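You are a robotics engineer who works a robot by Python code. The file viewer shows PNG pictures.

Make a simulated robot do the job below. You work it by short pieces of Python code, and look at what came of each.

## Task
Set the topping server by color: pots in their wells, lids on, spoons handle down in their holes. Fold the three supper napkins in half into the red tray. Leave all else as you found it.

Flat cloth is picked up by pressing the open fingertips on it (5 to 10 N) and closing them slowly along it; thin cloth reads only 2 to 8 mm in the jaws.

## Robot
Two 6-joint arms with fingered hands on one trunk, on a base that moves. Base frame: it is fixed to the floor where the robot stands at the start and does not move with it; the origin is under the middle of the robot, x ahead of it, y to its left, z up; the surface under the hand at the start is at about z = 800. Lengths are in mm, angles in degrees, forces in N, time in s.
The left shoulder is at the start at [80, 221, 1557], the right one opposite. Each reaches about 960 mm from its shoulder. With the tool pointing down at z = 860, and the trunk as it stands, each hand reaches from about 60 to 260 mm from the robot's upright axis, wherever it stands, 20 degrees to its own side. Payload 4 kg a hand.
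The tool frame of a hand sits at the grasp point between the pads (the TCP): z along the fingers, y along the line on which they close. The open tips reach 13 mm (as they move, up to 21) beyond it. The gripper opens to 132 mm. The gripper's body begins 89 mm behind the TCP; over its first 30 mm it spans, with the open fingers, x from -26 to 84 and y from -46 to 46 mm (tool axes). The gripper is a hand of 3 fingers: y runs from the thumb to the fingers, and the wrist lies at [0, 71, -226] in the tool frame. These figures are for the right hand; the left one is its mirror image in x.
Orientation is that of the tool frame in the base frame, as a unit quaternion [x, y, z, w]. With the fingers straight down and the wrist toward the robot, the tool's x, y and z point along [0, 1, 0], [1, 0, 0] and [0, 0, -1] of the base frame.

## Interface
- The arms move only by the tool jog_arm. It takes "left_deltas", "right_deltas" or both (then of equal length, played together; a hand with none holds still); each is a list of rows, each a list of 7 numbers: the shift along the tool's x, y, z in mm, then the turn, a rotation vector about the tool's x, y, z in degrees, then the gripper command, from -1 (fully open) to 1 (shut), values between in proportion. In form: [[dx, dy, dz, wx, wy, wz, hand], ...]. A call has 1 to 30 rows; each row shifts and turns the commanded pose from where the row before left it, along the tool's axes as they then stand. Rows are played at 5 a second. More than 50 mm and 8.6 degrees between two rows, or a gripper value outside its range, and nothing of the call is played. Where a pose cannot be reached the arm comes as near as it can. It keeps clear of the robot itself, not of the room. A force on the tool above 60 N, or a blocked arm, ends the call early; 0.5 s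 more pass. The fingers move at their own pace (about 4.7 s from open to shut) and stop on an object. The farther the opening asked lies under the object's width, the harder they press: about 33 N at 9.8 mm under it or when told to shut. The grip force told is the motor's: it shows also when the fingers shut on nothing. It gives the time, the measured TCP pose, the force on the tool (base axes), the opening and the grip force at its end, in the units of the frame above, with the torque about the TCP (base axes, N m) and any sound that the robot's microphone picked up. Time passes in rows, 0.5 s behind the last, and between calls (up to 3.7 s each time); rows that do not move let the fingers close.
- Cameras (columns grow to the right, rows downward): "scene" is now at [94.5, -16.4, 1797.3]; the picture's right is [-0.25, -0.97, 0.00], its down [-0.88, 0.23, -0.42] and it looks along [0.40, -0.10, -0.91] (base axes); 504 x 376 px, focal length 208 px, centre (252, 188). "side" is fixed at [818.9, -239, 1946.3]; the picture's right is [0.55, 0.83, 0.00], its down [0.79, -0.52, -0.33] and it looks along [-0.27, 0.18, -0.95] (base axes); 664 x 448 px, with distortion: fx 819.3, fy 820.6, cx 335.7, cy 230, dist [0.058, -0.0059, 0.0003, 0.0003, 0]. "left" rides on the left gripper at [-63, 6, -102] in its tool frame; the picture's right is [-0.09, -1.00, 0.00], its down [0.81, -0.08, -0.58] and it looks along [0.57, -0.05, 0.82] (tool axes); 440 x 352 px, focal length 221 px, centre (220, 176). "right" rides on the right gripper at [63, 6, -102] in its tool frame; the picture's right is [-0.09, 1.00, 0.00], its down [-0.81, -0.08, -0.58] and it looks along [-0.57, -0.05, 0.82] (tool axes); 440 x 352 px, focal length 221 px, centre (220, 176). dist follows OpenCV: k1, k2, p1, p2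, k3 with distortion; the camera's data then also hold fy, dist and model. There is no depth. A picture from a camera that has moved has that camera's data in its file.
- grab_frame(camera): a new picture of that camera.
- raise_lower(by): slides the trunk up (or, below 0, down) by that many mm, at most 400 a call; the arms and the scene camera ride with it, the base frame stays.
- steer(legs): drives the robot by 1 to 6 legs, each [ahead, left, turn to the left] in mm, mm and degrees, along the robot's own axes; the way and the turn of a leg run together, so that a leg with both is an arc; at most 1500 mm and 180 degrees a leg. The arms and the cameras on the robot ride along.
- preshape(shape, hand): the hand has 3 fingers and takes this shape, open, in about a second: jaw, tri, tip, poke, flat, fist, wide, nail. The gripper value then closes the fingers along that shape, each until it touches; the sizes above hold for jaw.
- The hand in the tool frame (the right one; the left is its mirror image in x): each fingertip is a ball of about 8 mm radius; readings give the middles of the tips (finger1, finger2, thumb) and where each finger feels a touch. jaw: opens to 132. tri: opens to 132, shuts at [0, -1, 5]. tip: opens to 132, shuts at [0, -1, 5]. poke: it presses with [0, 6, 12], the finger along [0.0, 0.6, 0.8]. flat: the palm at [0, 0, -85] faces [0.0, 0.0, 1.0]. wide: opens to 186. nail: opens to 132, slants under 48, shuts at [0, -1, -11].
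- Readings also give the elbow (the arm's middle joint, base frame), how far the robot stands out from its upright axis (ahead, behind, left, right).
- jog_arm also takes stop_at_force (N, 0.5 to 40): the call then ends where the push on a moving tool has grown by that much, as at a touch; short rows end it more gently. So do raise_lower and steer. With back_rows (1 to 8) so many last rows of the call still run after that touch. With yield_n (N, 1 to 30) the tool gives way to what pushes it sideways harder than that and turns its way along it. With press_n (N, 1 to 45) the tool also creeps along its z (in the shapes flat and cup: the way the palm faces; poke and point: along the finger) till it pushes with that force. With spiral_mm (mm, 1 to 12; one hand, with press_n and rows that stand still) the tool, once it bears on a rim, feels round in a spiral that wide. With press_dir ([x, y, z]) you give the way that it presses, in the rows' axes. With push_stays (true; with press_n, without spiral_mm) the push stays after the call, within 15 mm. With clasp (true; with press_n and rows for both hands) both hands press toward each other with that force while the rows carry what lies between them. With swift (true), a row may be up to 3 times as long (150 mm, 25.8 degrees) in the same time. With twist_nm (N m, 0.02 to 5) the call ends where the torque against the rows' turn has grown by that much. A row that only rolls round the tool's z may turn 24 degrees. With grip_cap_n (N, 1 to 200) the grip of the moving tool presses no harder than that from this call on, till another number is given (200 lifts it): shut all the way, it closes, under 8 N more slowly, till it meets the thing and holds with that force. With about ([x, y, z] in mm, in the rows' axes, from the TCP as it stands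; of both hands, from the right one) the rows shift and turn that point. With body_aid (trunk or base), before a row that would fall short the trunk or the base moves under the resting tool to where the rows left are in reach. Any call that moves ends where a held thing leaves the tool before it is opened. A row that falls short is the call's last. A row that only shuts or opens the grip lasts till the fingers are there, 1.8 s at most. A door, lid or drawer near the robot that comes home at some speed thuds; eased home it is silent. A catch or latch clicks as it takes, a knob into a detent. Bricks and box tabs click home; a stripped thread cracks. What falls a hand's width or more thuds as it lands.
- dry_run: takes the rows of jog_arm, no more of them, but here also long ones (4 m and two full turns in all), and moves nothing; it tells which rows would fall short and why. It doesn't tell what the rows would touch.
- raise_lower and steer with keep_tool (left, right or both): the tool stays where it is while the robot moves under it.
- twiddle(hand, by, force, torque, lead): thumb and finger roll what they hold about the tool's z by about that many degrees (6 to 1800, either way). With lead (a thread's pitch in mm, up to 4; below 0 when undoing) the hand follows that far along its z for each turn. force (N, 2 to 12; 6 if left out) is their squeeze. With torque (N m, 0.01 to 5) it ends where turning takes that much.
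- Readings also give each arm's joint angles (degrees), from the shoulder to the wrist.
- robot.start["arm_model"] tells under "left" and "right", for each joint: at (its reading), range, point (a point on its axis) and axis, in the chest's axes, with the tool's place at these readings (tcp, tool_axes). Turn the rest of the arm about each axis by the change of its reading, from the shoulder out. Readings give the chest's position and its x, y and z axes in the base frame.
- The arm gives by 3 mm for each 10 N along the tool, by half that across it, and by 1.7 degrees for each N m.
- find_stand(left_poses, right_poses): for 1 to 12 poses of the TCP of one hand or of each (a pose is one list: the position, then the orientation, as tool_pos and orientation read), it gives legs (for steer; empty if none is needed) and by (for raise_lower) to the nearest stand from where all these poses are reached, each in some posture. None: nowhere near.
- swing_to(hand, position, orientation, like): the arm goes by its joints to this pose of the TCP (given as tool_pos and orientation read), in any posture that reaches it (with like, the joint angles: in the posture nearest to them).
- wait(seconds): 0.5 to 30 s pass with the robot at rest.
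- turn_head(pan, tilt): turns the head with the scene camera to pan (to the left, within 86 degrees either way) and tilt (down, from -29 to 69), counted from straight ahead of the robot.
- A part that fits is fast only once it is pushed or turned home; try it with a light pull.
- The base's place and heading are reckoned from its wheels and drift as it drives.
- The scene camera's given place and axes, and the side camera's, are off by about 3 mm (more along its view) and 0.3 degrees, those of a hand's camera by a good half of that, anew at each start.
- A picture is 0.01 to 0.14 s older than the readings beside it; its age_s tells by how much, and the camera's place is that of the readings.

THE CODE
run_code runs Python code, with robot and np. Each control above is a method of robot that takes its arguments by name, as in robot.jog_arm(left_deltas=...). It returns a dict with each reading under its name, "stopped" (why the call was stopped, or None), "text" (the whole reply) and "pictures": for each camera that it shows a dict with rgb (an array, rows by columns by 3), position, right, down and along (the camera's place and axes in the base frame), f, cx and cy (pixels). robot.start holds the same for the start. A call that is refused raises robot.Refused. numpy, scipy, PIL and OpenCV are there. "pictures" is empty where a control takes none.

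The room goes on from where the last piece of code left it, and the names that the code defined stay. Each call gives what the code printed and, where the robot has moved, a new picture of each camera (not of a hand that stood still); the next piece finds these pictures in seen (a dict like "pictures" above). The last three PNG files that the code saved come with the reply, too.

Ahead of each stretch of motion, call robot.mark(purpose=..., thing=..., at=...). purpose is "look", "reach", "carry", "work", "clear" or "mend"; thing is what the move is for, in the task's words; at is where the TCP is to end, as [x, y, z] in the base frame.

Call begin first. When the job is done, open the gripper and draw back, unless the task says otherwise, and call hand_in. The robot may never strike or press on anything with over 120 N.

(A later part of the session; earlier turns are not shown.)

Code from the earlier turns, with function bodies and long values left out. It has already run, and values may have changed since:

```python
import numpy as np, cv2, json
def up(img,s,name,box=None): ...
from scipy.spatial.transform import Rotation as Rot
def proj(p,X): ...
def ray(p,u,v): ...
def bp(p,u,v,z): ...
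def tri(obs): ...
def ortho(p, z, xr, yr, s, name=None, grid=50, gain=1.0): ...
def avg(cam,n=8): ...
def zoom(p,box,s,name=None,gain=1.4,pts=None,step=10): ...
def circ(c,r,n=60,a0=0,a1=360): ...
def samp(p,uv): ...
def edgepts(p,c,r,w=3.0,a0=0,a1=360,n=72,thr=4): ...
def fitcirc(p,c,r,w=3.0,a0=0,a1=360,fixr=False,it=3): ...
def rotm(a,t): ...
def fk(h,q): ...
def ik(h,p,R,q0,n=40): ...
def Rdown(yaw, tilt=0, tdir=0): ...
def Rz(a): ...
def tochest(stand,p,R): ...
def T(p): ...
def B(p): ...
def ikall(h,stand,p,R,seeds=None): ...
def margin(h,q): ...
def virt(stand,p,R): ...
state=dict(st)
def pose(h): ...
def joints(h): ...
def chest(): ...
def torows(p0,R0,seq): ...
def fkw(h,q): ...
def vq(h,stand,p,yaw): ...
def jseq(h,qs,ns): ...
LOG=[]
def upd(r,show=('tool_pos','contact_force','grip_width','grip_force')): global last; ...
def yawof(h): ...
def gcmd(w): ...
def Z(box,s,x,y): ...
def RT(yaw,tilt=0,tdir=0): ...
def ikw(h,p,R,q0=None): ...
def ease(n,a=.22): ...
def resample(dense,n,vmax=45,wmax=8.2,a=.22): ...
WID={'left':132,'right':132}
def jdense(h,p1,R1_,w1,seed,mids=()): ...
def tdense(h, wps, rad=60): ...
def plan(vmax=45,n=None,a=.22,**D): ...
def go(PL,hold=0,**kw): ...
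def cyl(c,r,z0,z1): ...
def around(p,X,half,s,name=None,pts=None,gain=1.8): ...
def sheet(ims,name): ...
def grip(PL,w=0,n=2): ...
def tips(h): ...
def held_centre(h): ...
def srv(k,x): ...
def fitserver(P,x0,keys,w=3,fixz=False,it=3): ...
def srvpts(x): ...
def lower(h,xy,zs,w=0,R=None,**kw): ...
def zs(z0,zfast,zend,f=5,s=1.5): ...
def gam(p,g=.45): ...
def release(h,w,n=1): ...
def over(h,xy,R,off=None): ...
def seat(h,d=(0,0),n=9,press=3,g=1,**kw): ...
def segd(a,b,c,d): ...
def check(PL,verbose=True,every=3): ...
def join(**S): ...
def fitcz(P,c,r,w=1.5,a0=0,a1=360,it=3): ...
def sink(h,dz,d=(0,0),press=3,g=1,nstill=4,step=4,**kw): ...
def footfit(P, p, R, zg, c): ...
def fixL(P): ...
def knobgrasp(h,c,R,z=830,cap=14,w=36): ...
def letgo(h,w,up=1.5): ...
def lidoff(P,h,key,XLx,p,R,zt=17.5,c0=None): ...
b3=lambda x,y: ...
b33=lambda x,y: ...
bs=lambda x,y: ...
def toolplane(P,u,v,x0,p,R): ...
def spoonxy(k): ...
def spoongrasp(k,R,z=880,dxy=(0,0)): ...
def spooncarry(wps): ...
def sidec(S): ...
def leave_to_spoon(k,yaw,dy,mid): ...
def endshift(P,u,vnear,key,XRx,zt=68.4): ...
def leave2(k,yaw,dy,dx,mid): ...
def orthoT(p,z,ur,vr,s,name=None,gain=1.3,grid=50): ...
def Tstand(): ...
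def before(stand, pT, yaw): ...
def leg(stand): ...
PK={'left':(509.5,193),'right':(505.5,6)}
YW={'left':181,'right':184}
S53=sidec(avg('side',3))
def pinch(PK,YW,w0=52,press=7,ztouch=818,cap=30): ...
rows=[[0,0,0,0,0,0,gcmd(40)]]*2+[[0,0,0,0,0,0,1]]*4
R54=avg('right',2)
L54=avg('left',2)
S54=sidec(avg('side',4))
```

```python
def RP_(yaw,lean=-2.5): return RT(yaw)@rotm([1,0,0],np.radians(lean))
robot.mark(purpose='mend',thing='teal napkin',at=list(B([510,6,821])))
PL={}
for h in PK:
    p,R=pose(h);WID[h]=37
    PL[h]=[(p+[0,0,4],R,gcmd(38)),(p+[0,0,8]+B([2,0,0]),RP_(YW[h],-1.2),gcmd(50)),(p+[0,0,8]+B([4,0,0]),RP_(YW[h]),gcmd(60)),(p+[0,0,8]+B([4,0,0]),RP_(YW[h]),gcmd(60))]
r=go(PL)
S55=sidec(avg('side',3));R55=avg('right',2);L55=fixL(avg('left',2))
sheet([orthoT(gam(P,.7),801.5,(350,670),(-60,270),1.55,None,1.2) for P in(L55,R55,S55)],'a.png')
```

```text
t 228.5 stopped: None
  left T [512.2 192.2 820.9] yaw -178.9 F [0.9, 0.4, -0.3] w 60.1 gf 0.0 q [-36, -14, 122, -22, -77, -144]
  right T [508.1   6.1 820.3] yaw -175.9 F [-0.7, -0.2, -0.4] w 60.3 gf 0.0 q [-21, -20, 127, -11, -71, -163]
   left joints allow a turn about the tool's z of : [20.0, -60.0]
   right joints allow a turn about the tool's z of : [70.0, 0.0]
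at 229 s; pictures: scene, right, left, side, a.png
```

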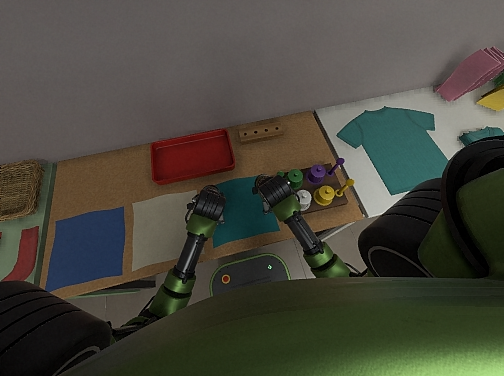

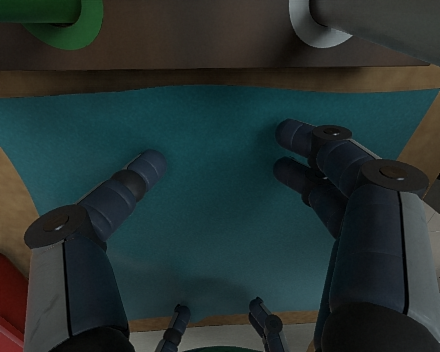

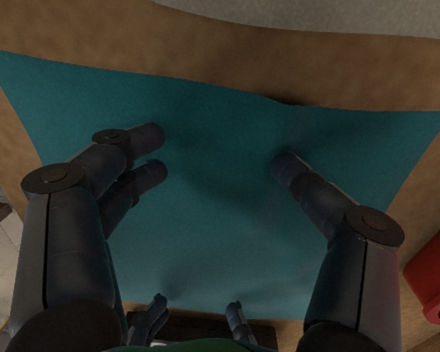

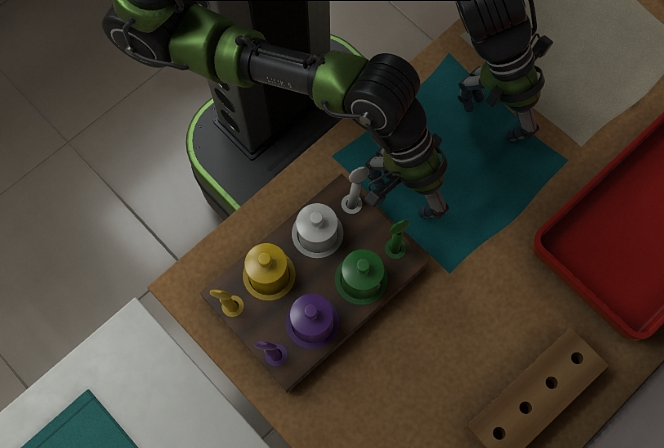

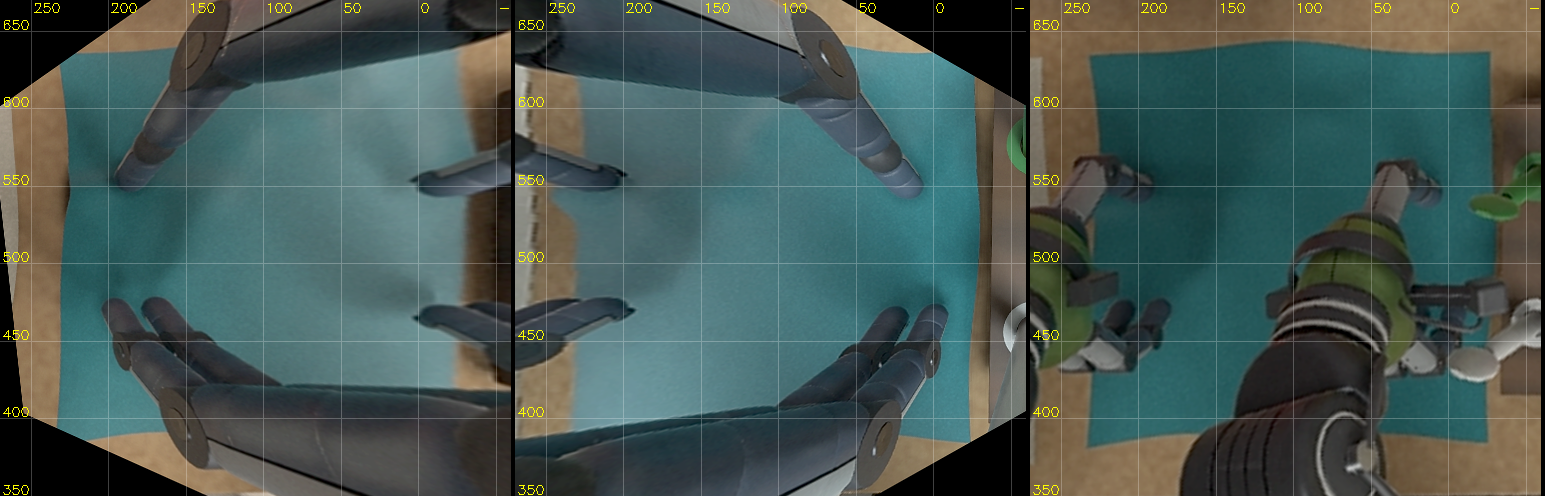

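```python
robot.mark(purpose='work',thing='teal napkin',at=list(B([514,6,814])))
base={h:(np.array(state[h+'_contact_force']),np.array(state[h+'_ft_torque'])) for h in PK}
g=gcmd(60)
r=upd(robot.jog_arm(left_deltas=[[0,-1.5,1.5,0,0,0,g]]+[[0,0,0,0,0,0,g]]*6,right_deltas=[[0,-6,1.5,0,0,0,g]]+[[0,0,0,0,0,0,g]]*6,press_n=9))
def share():
    for h in('left','right'):
        R=pose(h)[1];F=R.T@(state[h+'_contact_force']-base[h][0]);M=R.T@(state[h+'_ft_torque']-base[h][1])
        print(h,'F',F.round(1),'M',M.round(3),'y of load',round((M[0]+.013*F[1])/F[2]*1000,1),'x',round((-M[1]+.013*F[0])/F[2]*1000,1),state[h+'_fingertips'])
share()
```

```text
t 230.5 stopped: None
  left T [512.7 192.1 815.9] yaw -178.8 F [0.4, 1.5, 8.4] w 59.6 gf 0.1 q [-36, -14, 121, -23, -76, -144]
  right T [513.5   6.5 815.2] yaw -176.0 F [-3.8, -2.4, 9.9] w 59.1 gf 0.1 q [-21, -20, 125, -11, -69, -163]
   left_mean force : [0.55, 1.47, 8.0]
   right_mean force : [-1.88, -1.73, 8.62]
   right_touch : [None, None, [-1.2, -41.2, 14.3]]
   left joints allow a turn about the tool's z of : [20.0, -60.0]
   right joints allow a turn about the tool's z of : [80.0, 0.0]
left F [-1.2  0.6 -8.7] M [ 0.361 -0.021 -0.091] y of load -42.3 x -0.6 [[-12.5, 37.9, 6.2], [11.9, 38.6, 5.2], [-0.7, -38.6, 4.0]]
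right F [  1.5   3.8 -10.2] M [0.41  0.045 0.053] y of load -45.2 x 2.6 [[12.1, 38.0, 5.4], [-11.7, 38.4, 4.7], [-0.9, -37.8, 4.1]]
at 231 s; pictures: scene, right, left, side
```

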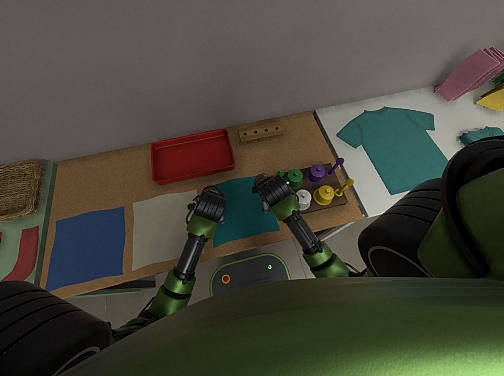

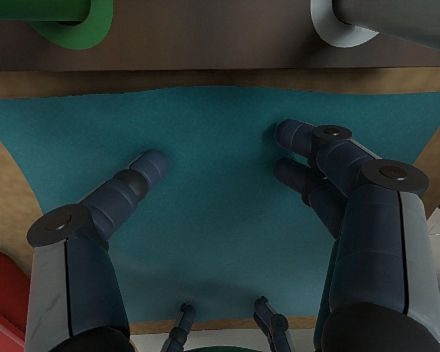

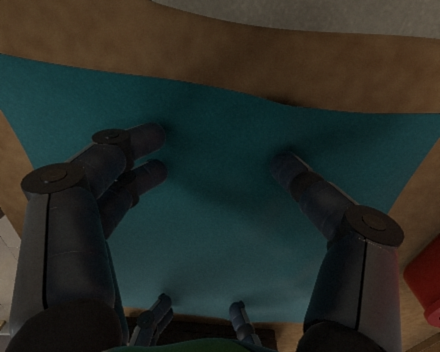

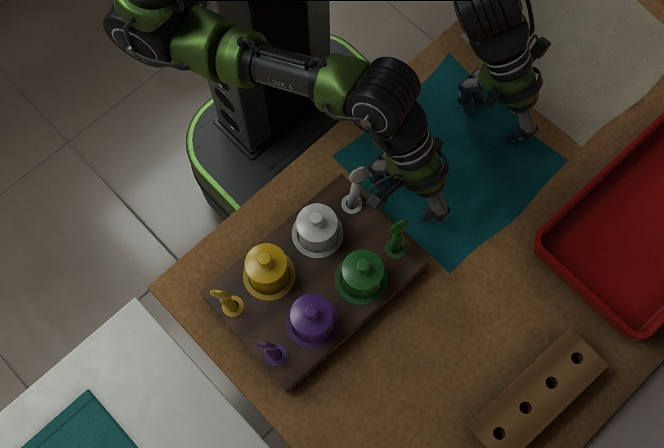

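```python
print([np.degrees(pose(h)[1][2,:2]).round(2) for h in PK])
rows=[[0,0,0,.9,0,0,g]]*2+[[0,0,0,0,0,0,g]]*3
r=upd(robot.jog_arm(left_deltas=rows,right_deltas=rows,press_n=9));share();print([np.degrees(pose(h)[1][2,:2]).round(2) for h in PK])
```

```text
[array([-0.01,  1.79]), array([0.2 , 1.74])]
t 232.2 stopped: None
  left T [512.3 192.2 814.8] yaw -178.9 F [-0.3, 1.7, 9.9] w 59.6 gf 0.0 q [-37, -15, 121, -24, -74, -142]
  right T [512.5   6.5 814. ] yaw -176.0 F [-3.4, -1.5, 9.5] w 56.6 gf 0.1 q [-21, -21, 126, -12, -67, -162]
   left_mean force : [-0.17, 1.04, 8.73]
   right_mean force : [-2.98, -1.41, 8.41]
   right_touch : [None, None, [-2.1, -39.5, 14.2]]
   left joints allow a turn about the tool's z of : [20.0, -60.0]
   right joints allow a turn about the tool's z of : [80.0, 0.0]
left F [ -1.5   1.  -10.2] M [ 0.287 -0.068 -0.08 ] y of load -29.4 x -4.8 [[-11.8, 38.4, 4.7], [11.9, 38.6, 5.2], [-0.7, -38.6, 4.0]]
right F [ 0.7  3.  -9.9] M [-0.024  0.015 -0.06 ] y of load -1.6 x 0.7 [[12.3, 36.5, 5.3], [-11.7, 38.4, 4.7], [-0.4, -35.8, 4.4]]
[array([-0.01,  0.16]), array([0.25, 0.68])]
at 232 s; pictures: scene, side
```

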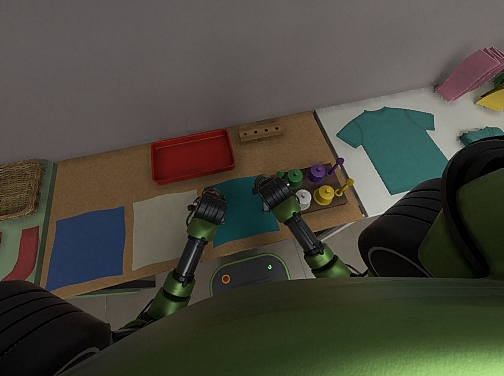

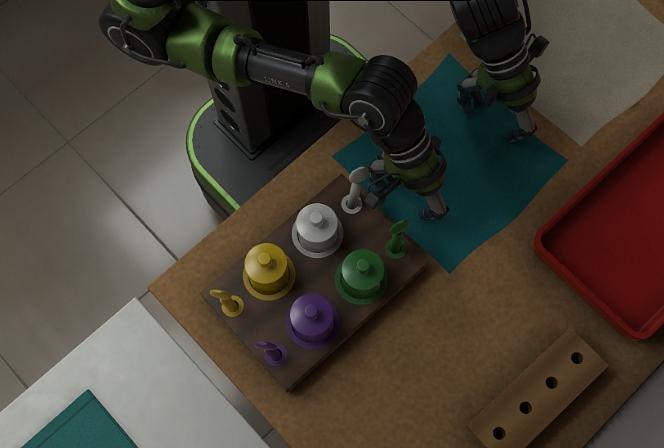

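```python
def closerows(tot,n=12):
    w=np.linspace(60,0,n+1);th=1/(w+17);th=(th-th[0])/(th[-1]-th[0]);d=np.diff(th)*tot
    return [[0,0,0,float(-x),0,0,1] for x in d]+[[0,0,0,0,0,0,1]]*2
r=upd(robot.jog_arm(left_deltas=closerows(1.0),right_deltas=closerows(1.5),press_n=9,grip_cap_n=30));share()
WID['left']=WID['right']=0
R56=avg('right',2);L56=avg('left',2);S56=sidec(avg('side',3))
sheet([zoom(gam(P,.6),(110,40,330,290),3.4,None,1.2,step=20) for P in(L56,R56)],'a.png')
orthoT(gam(S56,.7),801.5,(350,670),(-60,270),2.2,'b.png',1.2);
```

```text
t 238.3 stopped: None
  left T [512.9 192.4 813. ] yaw -179.1 F [0.0, 1.8, 7.6] w 11.3 gf 29.7 q [-36, -14, 121, -23, -75, -143]
  right T [514.    6.2 811.5] yaw -175.9 F [-0.5, -1.7, 9.6] w 12.6 gf 30.1 q [-21, -20, 125, -11, -68, -163]
   left_mean force : [-0.7, 2.09, 8.8]
   right_mean force : [-0.31, -1.5, 8.79]
   left joints allow a turn about the tool's z of : [20.0, -60.0]
   right joints allow a turn about the tool's z of : [80.0, 0.0]
left F [-1.5  0.8 -7.9] M [ 0.129  0.075 -0.038] y of load -17.7 x 12.1 [[-12.3, -3.8, 1.5], [11.9, 0.1, 1.0], [0.1, -13.9, 0.6]]
right F [  1.5   0.5 -10. ] M [-0.174  0.081  0.003] y of load 16.8 x 6.1 [[11.4, 7.2, 2.1], [-11.6, 9.5, 1.6], [-0.3, -3.0, -2.9]]
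at 238 s; pictures: scene, right, left, side, a.png, b.png
```

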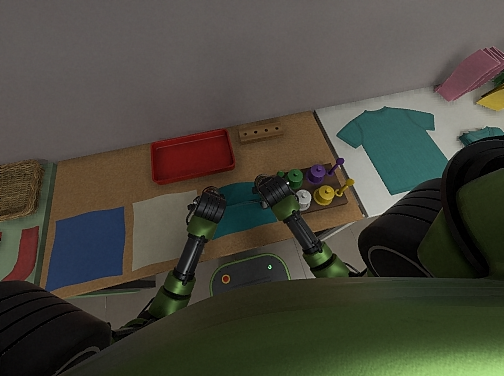

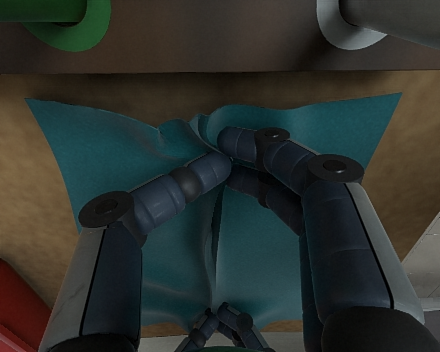

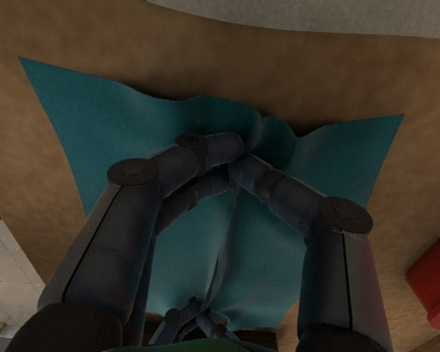

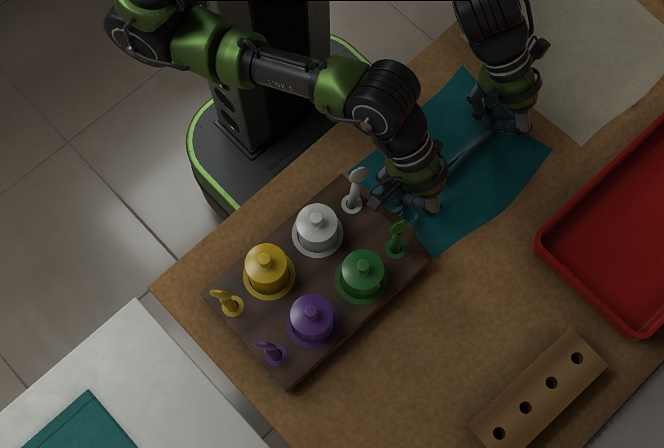

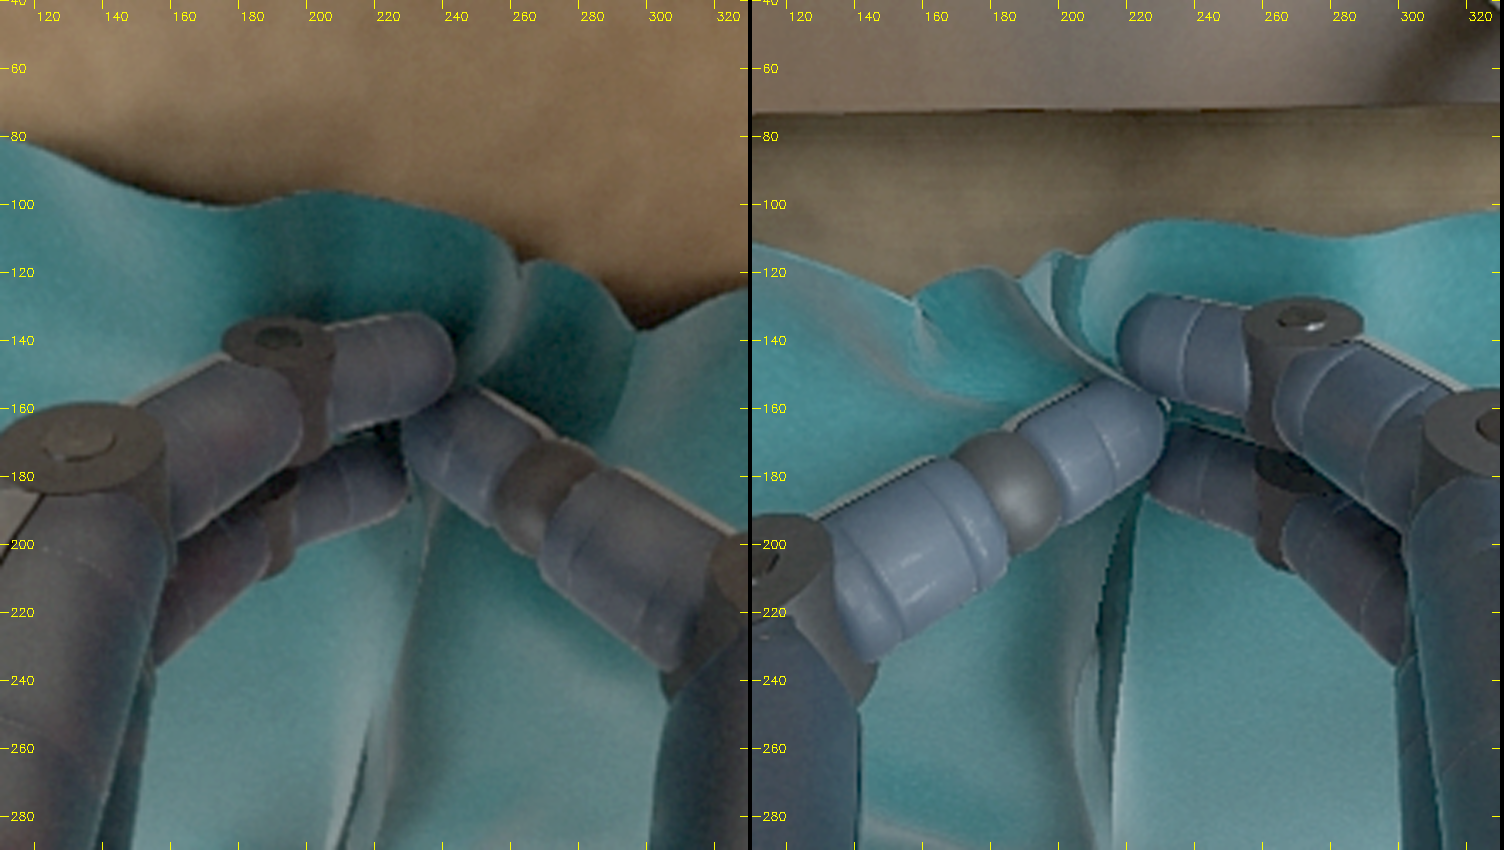

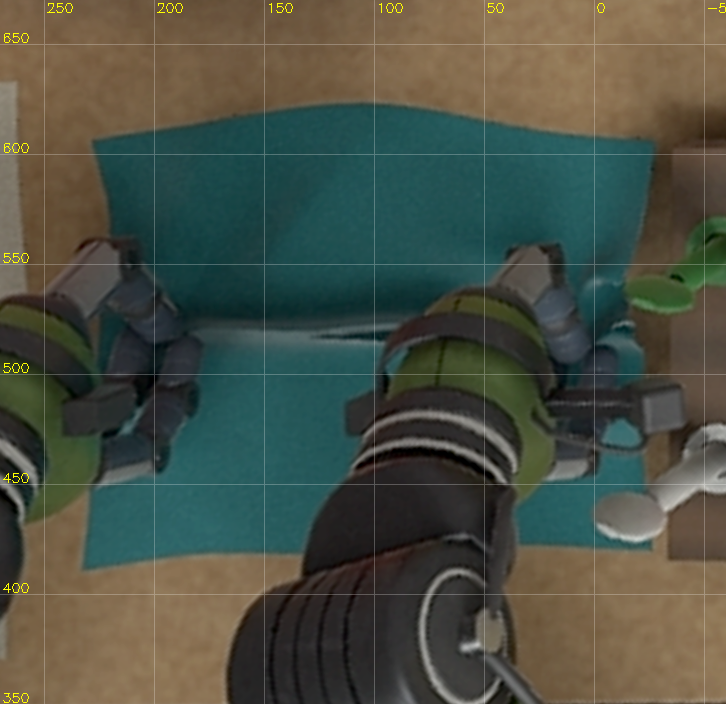

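```python
robot.mark(purpose='work',thing='teal napkin',at=list(B([514,6,950])))
PL=plan(vmax=9,**{h:tdense(h,[(pose(h)[0]+[0,0,38],RT(YW[h]),0)]) for h in PK})
r=go(PL);print([state[h+'_fingertips'] for h in PK])
R57=avg('right',2);L57=avg('left',2);S57=sidec(avg('side',3))
sheet([zoom(gam(P,.6),(60,20,380,340),2.4,None,1.2,step=20) for P in(L57,R57)],'a.png')
orthoT(gam(S57,.7),801.5,(350,670),(-60,270),2.2,'b.png',1.2);
```

```text
t 239.9 stopped: None
  left T [513.1 192.3 846.8] yaw -179.1 F [1.0, 0.1, -1.4] w 9.9 gf 30.3 q [-37, -14, 126, -24, -80, -145]
  right T [514.4   6.7 845.6] yaw -175.9 F [-0.2, 0.5, -0.9] w 8.5 gf 30.2 q [-21, -20, 130, -11, -72, -163]
   left joints allow a turn about the tool's z of : [20.0, -60.0]
   right joints allow a turn about the tool's z of : [70.0, 0.0]
[[[-12.1, -6.0, 2.1], [12.0, -2.1, 1.8], [0.1, -13.9, 0.6]], [[12.4, 7.3, 3.7], [-11.7, 8.6, 3.6], [-0.2, -2.8, -1.7]]]
at 240 s; pictures: scene, right, left, side, a.png, b.png
```

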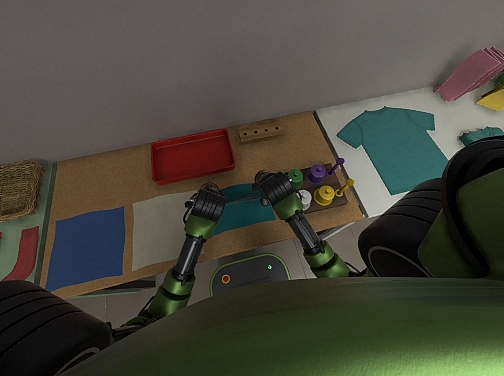

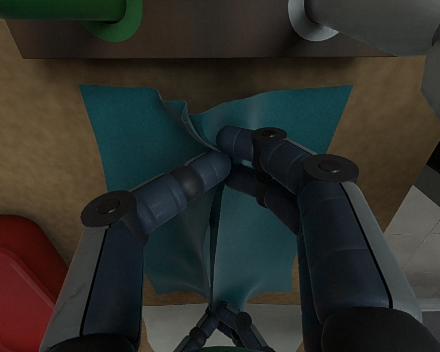

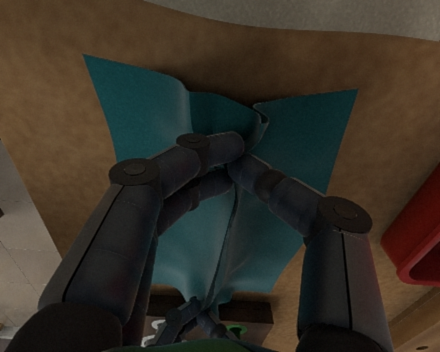

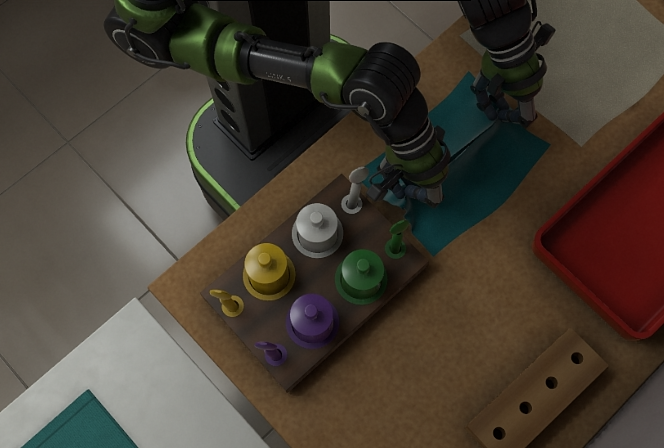

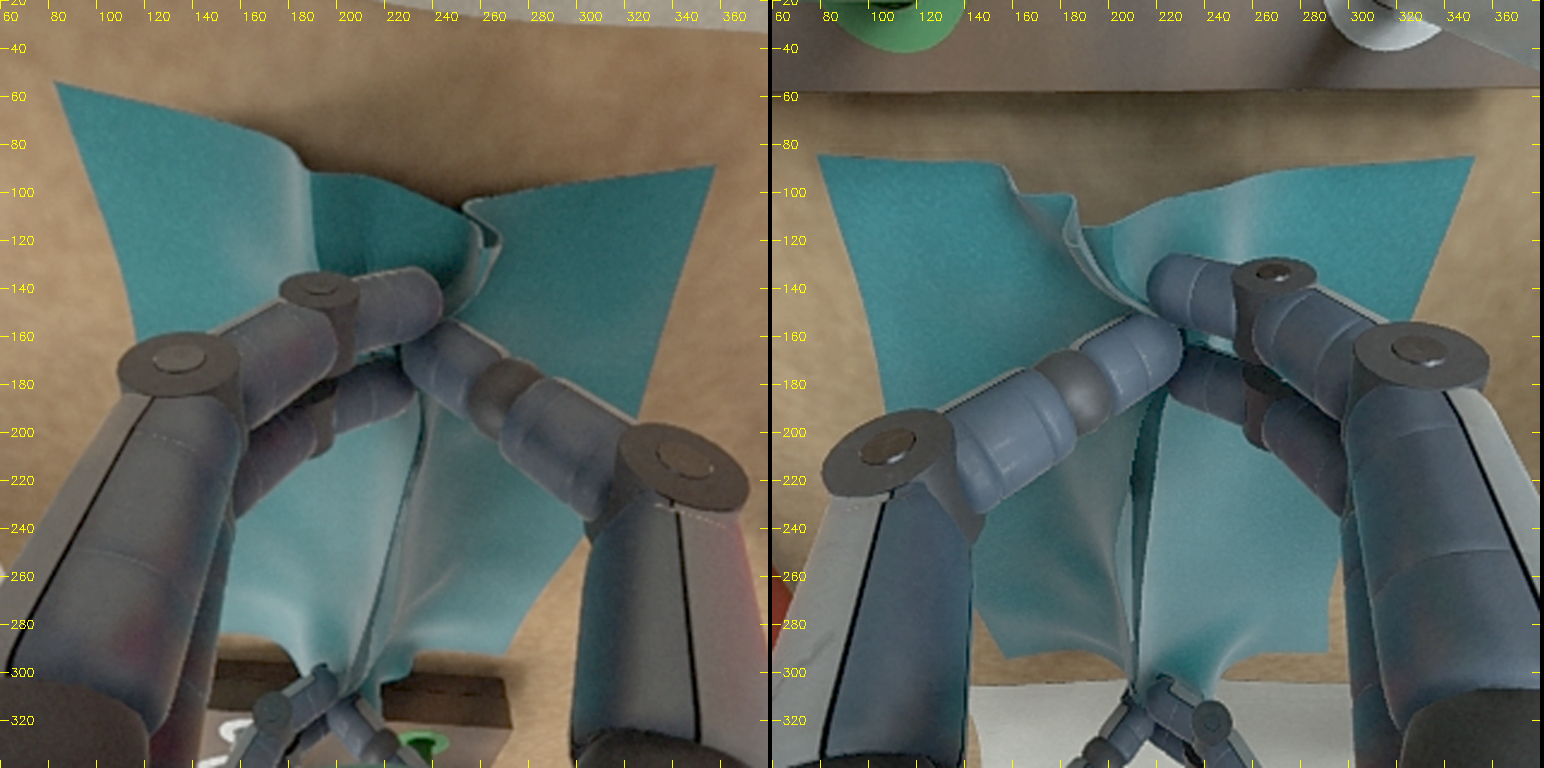

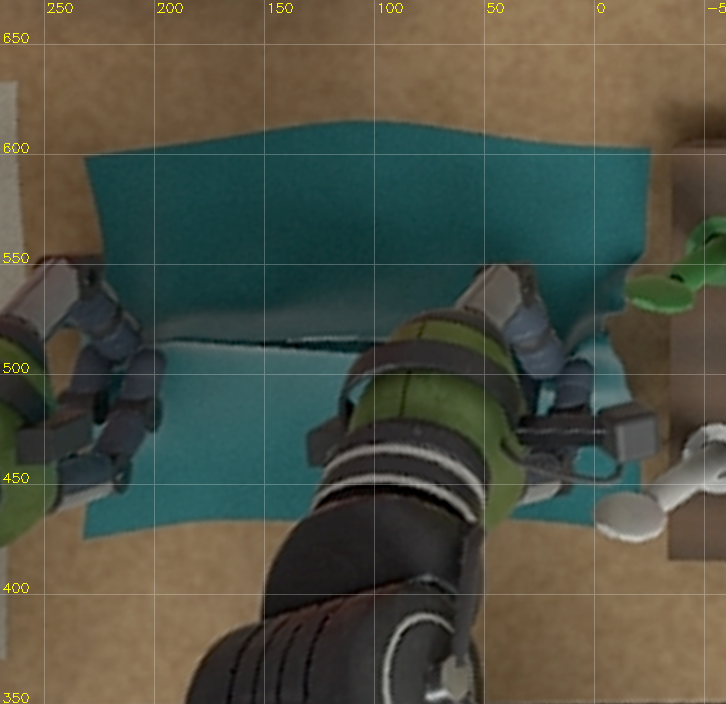

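```python
def both(wps,vmax=25,rad=40,a=.25,n=None):
    # wps: list of dict hand->(T pos,yaw[,width])
    return plan(vmax=vmax,a=a,n=n,**{h:tdense(h,[(B(w[h][0]),RT(w[h][1]) if np.isscalar(w[h][1]) else w[h][1],w[h][2] if len(w[h])>2 else 0) for w in wps],rad=rad) for h in('left','right')})
PL=both([{'left':((511,192,920),181),'right':((517,6,920),183)},{'left':((526,192,950),180),'right':((536,6,950),181)}],vmax=18,rad=25)
check(PL,False);r=go(PL)
R58=avg('right',2);L58=avg('left',2);S58=sidec(avg('side',3))
sheet([zoom(gam(P,.6),(100,20,340,340),2.6,None,1.2,step=20) for P in(L58,R58)],'a.png')
zoom(gam(S58,.6),(370,40,600,260),4,'b.png',1.2);
```

```text
left rows 8 max 17.7 0.4 margin 11.2
right rows 8 max 18.2 0.8 margin 6.0
arm-arm axis distance 185
every row is in reach
t 242.2 stopped: None
  left T [526.1 192.1 950.7] yaw -179.7 F [0.9, -0.1, -0.9] w 9.9 gf 29.8 q [-35, -5, 137, -22, -96, -154]
  right T [535.1   5.8 949.7] yaw -179.1 F [-0.5, 0.1, -1.0] w 8.5 gf 30.3 q [-20, -9, 141, -12, -93, -166]
   left joints allow a turn about the tool's z of : [20.0, -40.0]
   right joints allow a turn about the tool's z of : [50.0, 0.0]
at 243 s; pictures: scene, right, left, side, a.png, b.png
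```

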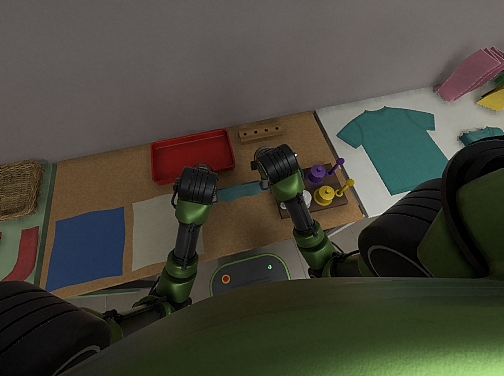

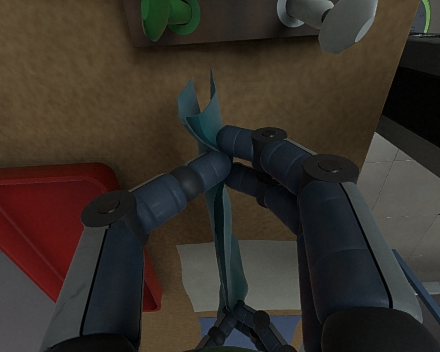

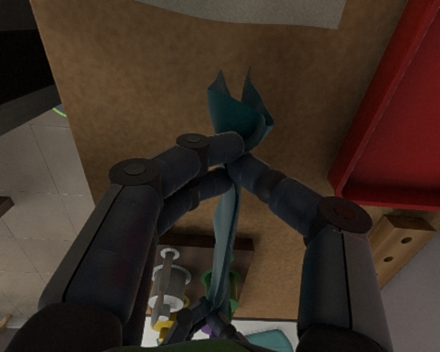

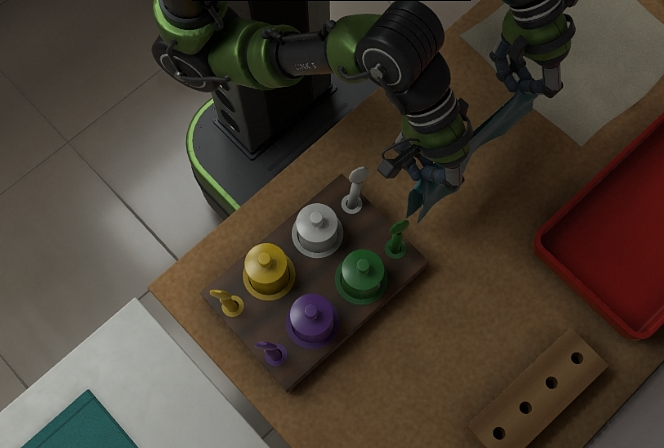

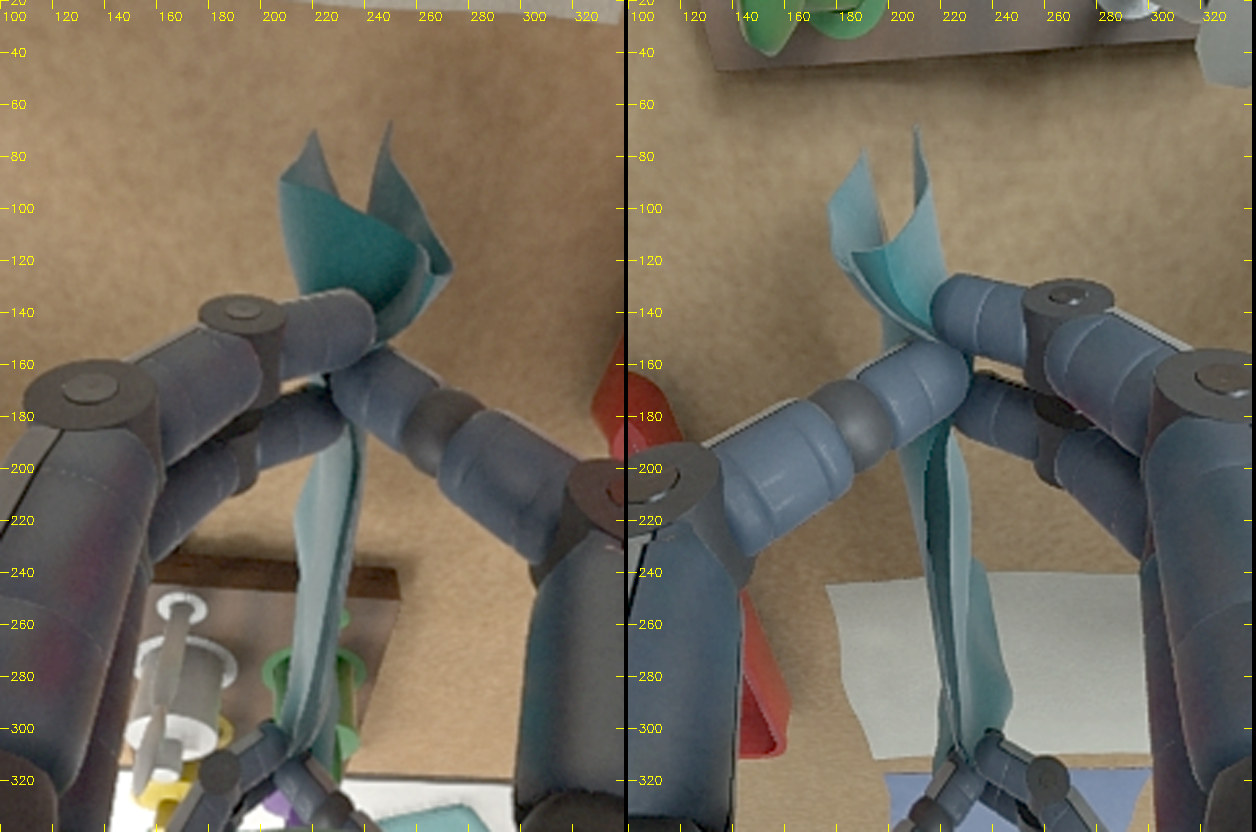

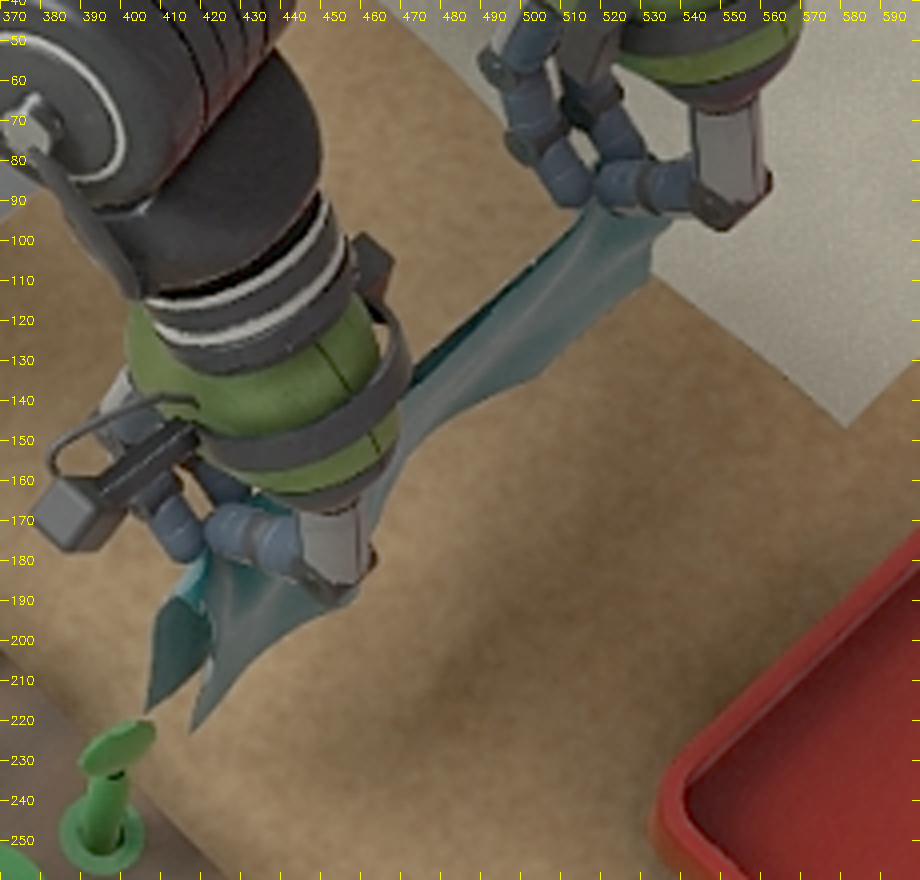

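```python
for a,b in(((406.2,218),(211,67)),((417.7,223),(190.5,76))):
    X,e=tri([(S58,*a),(R58,*b)]);print(T(X).round(1),e)
ST2=(140,315,0)
robot.mark(purpose='carry',thing='teal napkin',at=list(B([835,155,822])))
r=upd(robot.steer(legs=[leg(ST2)]));print(Tstand())
```

```text
[540.9 -24.8 841.1] [array([ 0.1, -0. ]), array([ 0.1, -0.3])]
[558.8 -20.3 848.2] [array([ 0.2, -0.1]), array([ 0.1, -0.4])]
t 244.6 stopped: None
  left T [521.9 374.2 949.8] yaw -179.6 F [1.7, -0.3, -1.4] w 9.9 gf 30.1 q [-35, -5, 137, -22, -96, -154]
  right T [531.3 187.7 949.7] yaw -178.9 F [-0.5, 0.6, -0.8] w 8.5 gf 29.9 q [-20, -9, 141, -12, -93, -166]
[133.32104379 315.01593497   0.4       ]
at 245 s; pictures: scene, right, left, side
```

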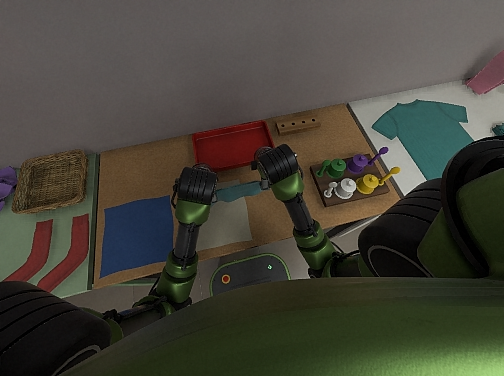

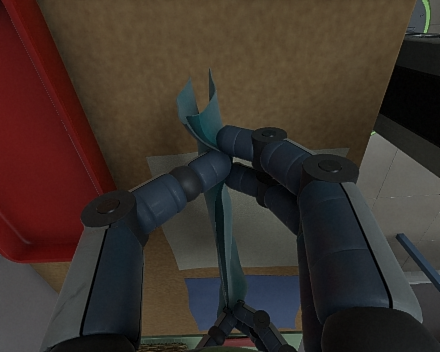

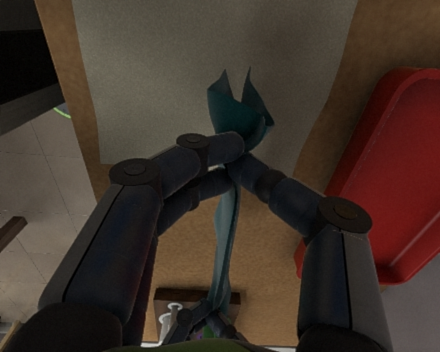

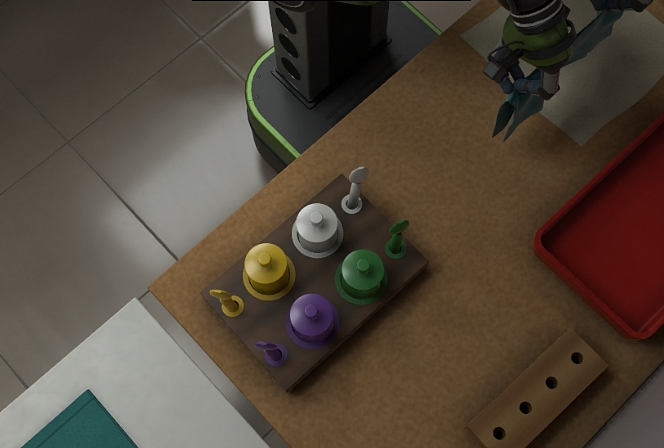

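```python
r=upd(robot.wait(seconds=.5))
R59=avg('right',2);L59=fixL(avg('left',2));H59=avg('scene',4)
sheet([orthoT(gam(P,.7),841,(600,930),(40,450),1.25,None,1.2) for P in(L59,R59,H59)],'a.png')
def laypath(vc,half,dl,dr,uf=832,zf=826,yl=182,yr=172):
    W=[(600,950,.5),(680,926,1),(760,880,1),(803,846,1),(uf,zf,1)];out=[]
    v0=(T(pose('left')[0])[1]+T(pose('right')[0])[1])/2;y0l=yawof('left')%360;y0r=yawof('right')%360
    for u,z,f in W:
        v=v0+(vc-v0)*(f if f<1 else 1);k=(u-540)/(uf-540)
        out.append({'left':((u+dl,v+half,z),y0l+(yl-y0l)*k),'right':((u+dr,v-half,z),y0r+(yr-y0r)*min(1,k*1.3))})
    return out
PL=both(laypath(249,93.2,-7,3),vmax=20,rad=35,a=.22);check(PL)
```

```text
t 245.7 stopped: None
  left T [522.1 372.9 949.8] yaw -179.6 F [1.3, -0.7, -1.4] w 9.9 gf 30.2 q [-35, -5, 137, -22, -96, -154]
  right T [531.3 186.4 949.4] yaw -178.9 F [-0.4, 0.7, -0.4] w 8.5 gf 30.5 q [-20, -9, 141, -12, -93, -166]
   left_mean force : [1.25, -0.7, -1.31]
   right_mean force : [-0.52, 0.77, -0.58]
l 0 [524. 372. 950.] tilt 0 q [-34, -4, 136, -21, -96, -154] e 0.1 umax 574 elb [221. 532. 978.]
l 3 [554. 366. 950.] tilt 0 q [-32, 0, 131, -20, -95, -156] e 0.0 umax 604 elb [245. 517. 980.]
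l 6 [610. 354. 944.] tilt 0 q [-29, 7, 121, -19, -92, -157] e 0.0 umax 660 elb [286. 496. 987.]
l 9 [666. 345. 927.] tilt 0 q [-27, 13, 110, -18, -87, -157] e 0.0 umax 716 elb [321. 482. 998.]
l 12 [718. 342. 900.] tilt 0 q [-24, 18, 98, -17, -79, -157] e 0.0 umax 768 elb [ 352.  474. 1010.]
l 15 [768. 342. 868.] tilt 0 q [-22, 24, 84, -16, -71, -156] e 0.0 umax 818 elb [ 385.  467. 1027.]
l 18 [810. 342. 837.] tilt 0 q [-21, 30, 69, -16, -62, -155] e 0.0 umax 860 elb [ 417.  461. 1048.]
l 21 [825. 342. 826.] tilt 0 q [-20, 32, 63, -16, -58, -154] e 0.0 umax 875 elb [ 431.  458. 1058.]
left rows 22 max 19.7 0.1 margin 11.4
r 0 [534. 186. 949.] tilt 0 q [-19, -9, 140, -12, -93, -166] e 0.1 umax 584 elb [197.  90. 978.]
r 3 [564. 180. 950.] tilt 0 q [-17, -4, 136, -11, -92, -167] e 0.0 umax 614 elb [223.  98. 978.]
r 6 [620. 168. 944.] tilt 0 q [-12, 3, 127, -9, -90, -169] e 0.0 umax 670 elb [268. 108. 982.]
r 9 [675. 158. 927.] tilt 0 q [-10, 9, 116, -9, -85, -168] e 0.0 umax 725 elb [306. 112. 990.]
r 12 [728. 156. 900.] tilt 0 q [-9, 14, 103, -10, -79, -166] e 0.0 umax 778 elb [ 341.  115. 1001.]
r 15 [778. 156. 868.] tilt 0 q [-8, 20, 89, -11, -71, -164] e 0.0 umax 827 elb [ 376.  119. 1016.]
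r 18 [820. 156. 837.] tilt 0 q [-7, 26, 75, -11, -62, -163] e 0.0 umax 869 elb [ 410.  121. 1034.]
r 21 [835. 156. 826.] tilt 0 q [-7, 28, 69, -11, -59, -162] e 0.0 umax 885 elb [ 424.  122. 1043.]
right rows 22 max 19.7 0.7 margin 3.3
arm-arm axis distance 174
every row is in reach
at 246 s; pictures: scene, side, a.png
```

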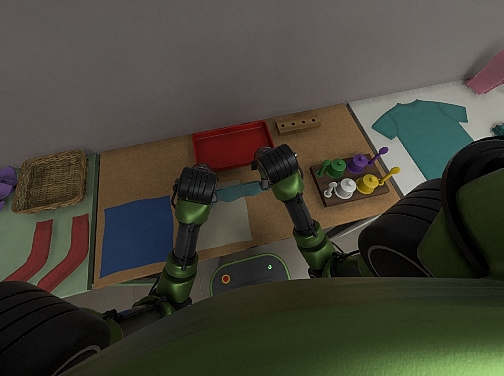

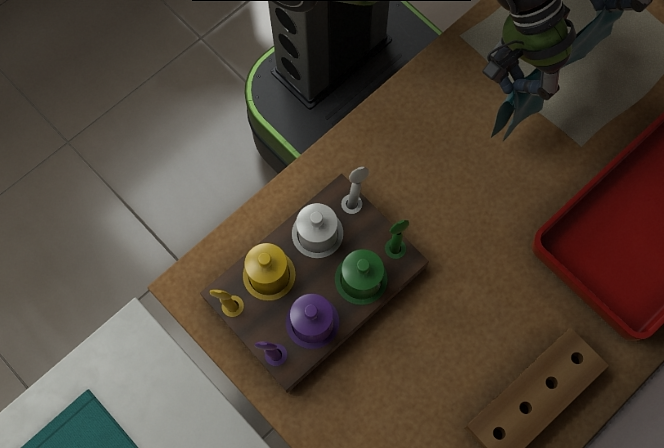

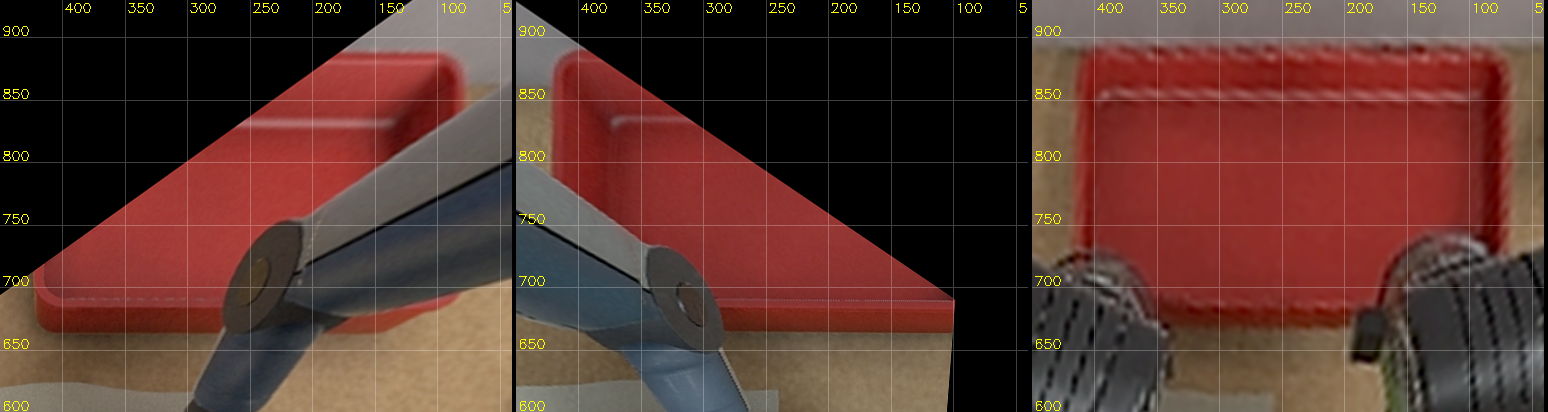

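```python
PL=both(laypath(249,93.2,-7,3,uf=827),vmax=20,rad=35,a=.22)
r=go(PL)
R60=avg('right',2);L60=fixL(avg('left',2));S60=sidec(avg('side',2))
sheet([zoom(gam(P,.6),(0,0,440,352),1.8,None,1.2,step=50) for P in(L60,R60)],'a.png')
```

```text
t 250.4 stopped: None
  left T [819.6 341.6 826.5] yaw -178.2 F [0.9, -0.7, 0.7] w 6.4 gf 29.7 q [-20, 30, 67, -16, -60, -154]
  right T [829.7 155.4 826.7] yaw 172.1 F [-0.7, 0.7, 0.7] w 8.5 gf 30.4 q [-7, 26, 73, -11, -61, -163]
   left joints allow a turn about the tool's z of : [10.0, -80.0]
   right joints allow a turn about the tool's z of : [100.0, 0.0]
at 250 s; pictures: scene, right, left, side, a.png
```

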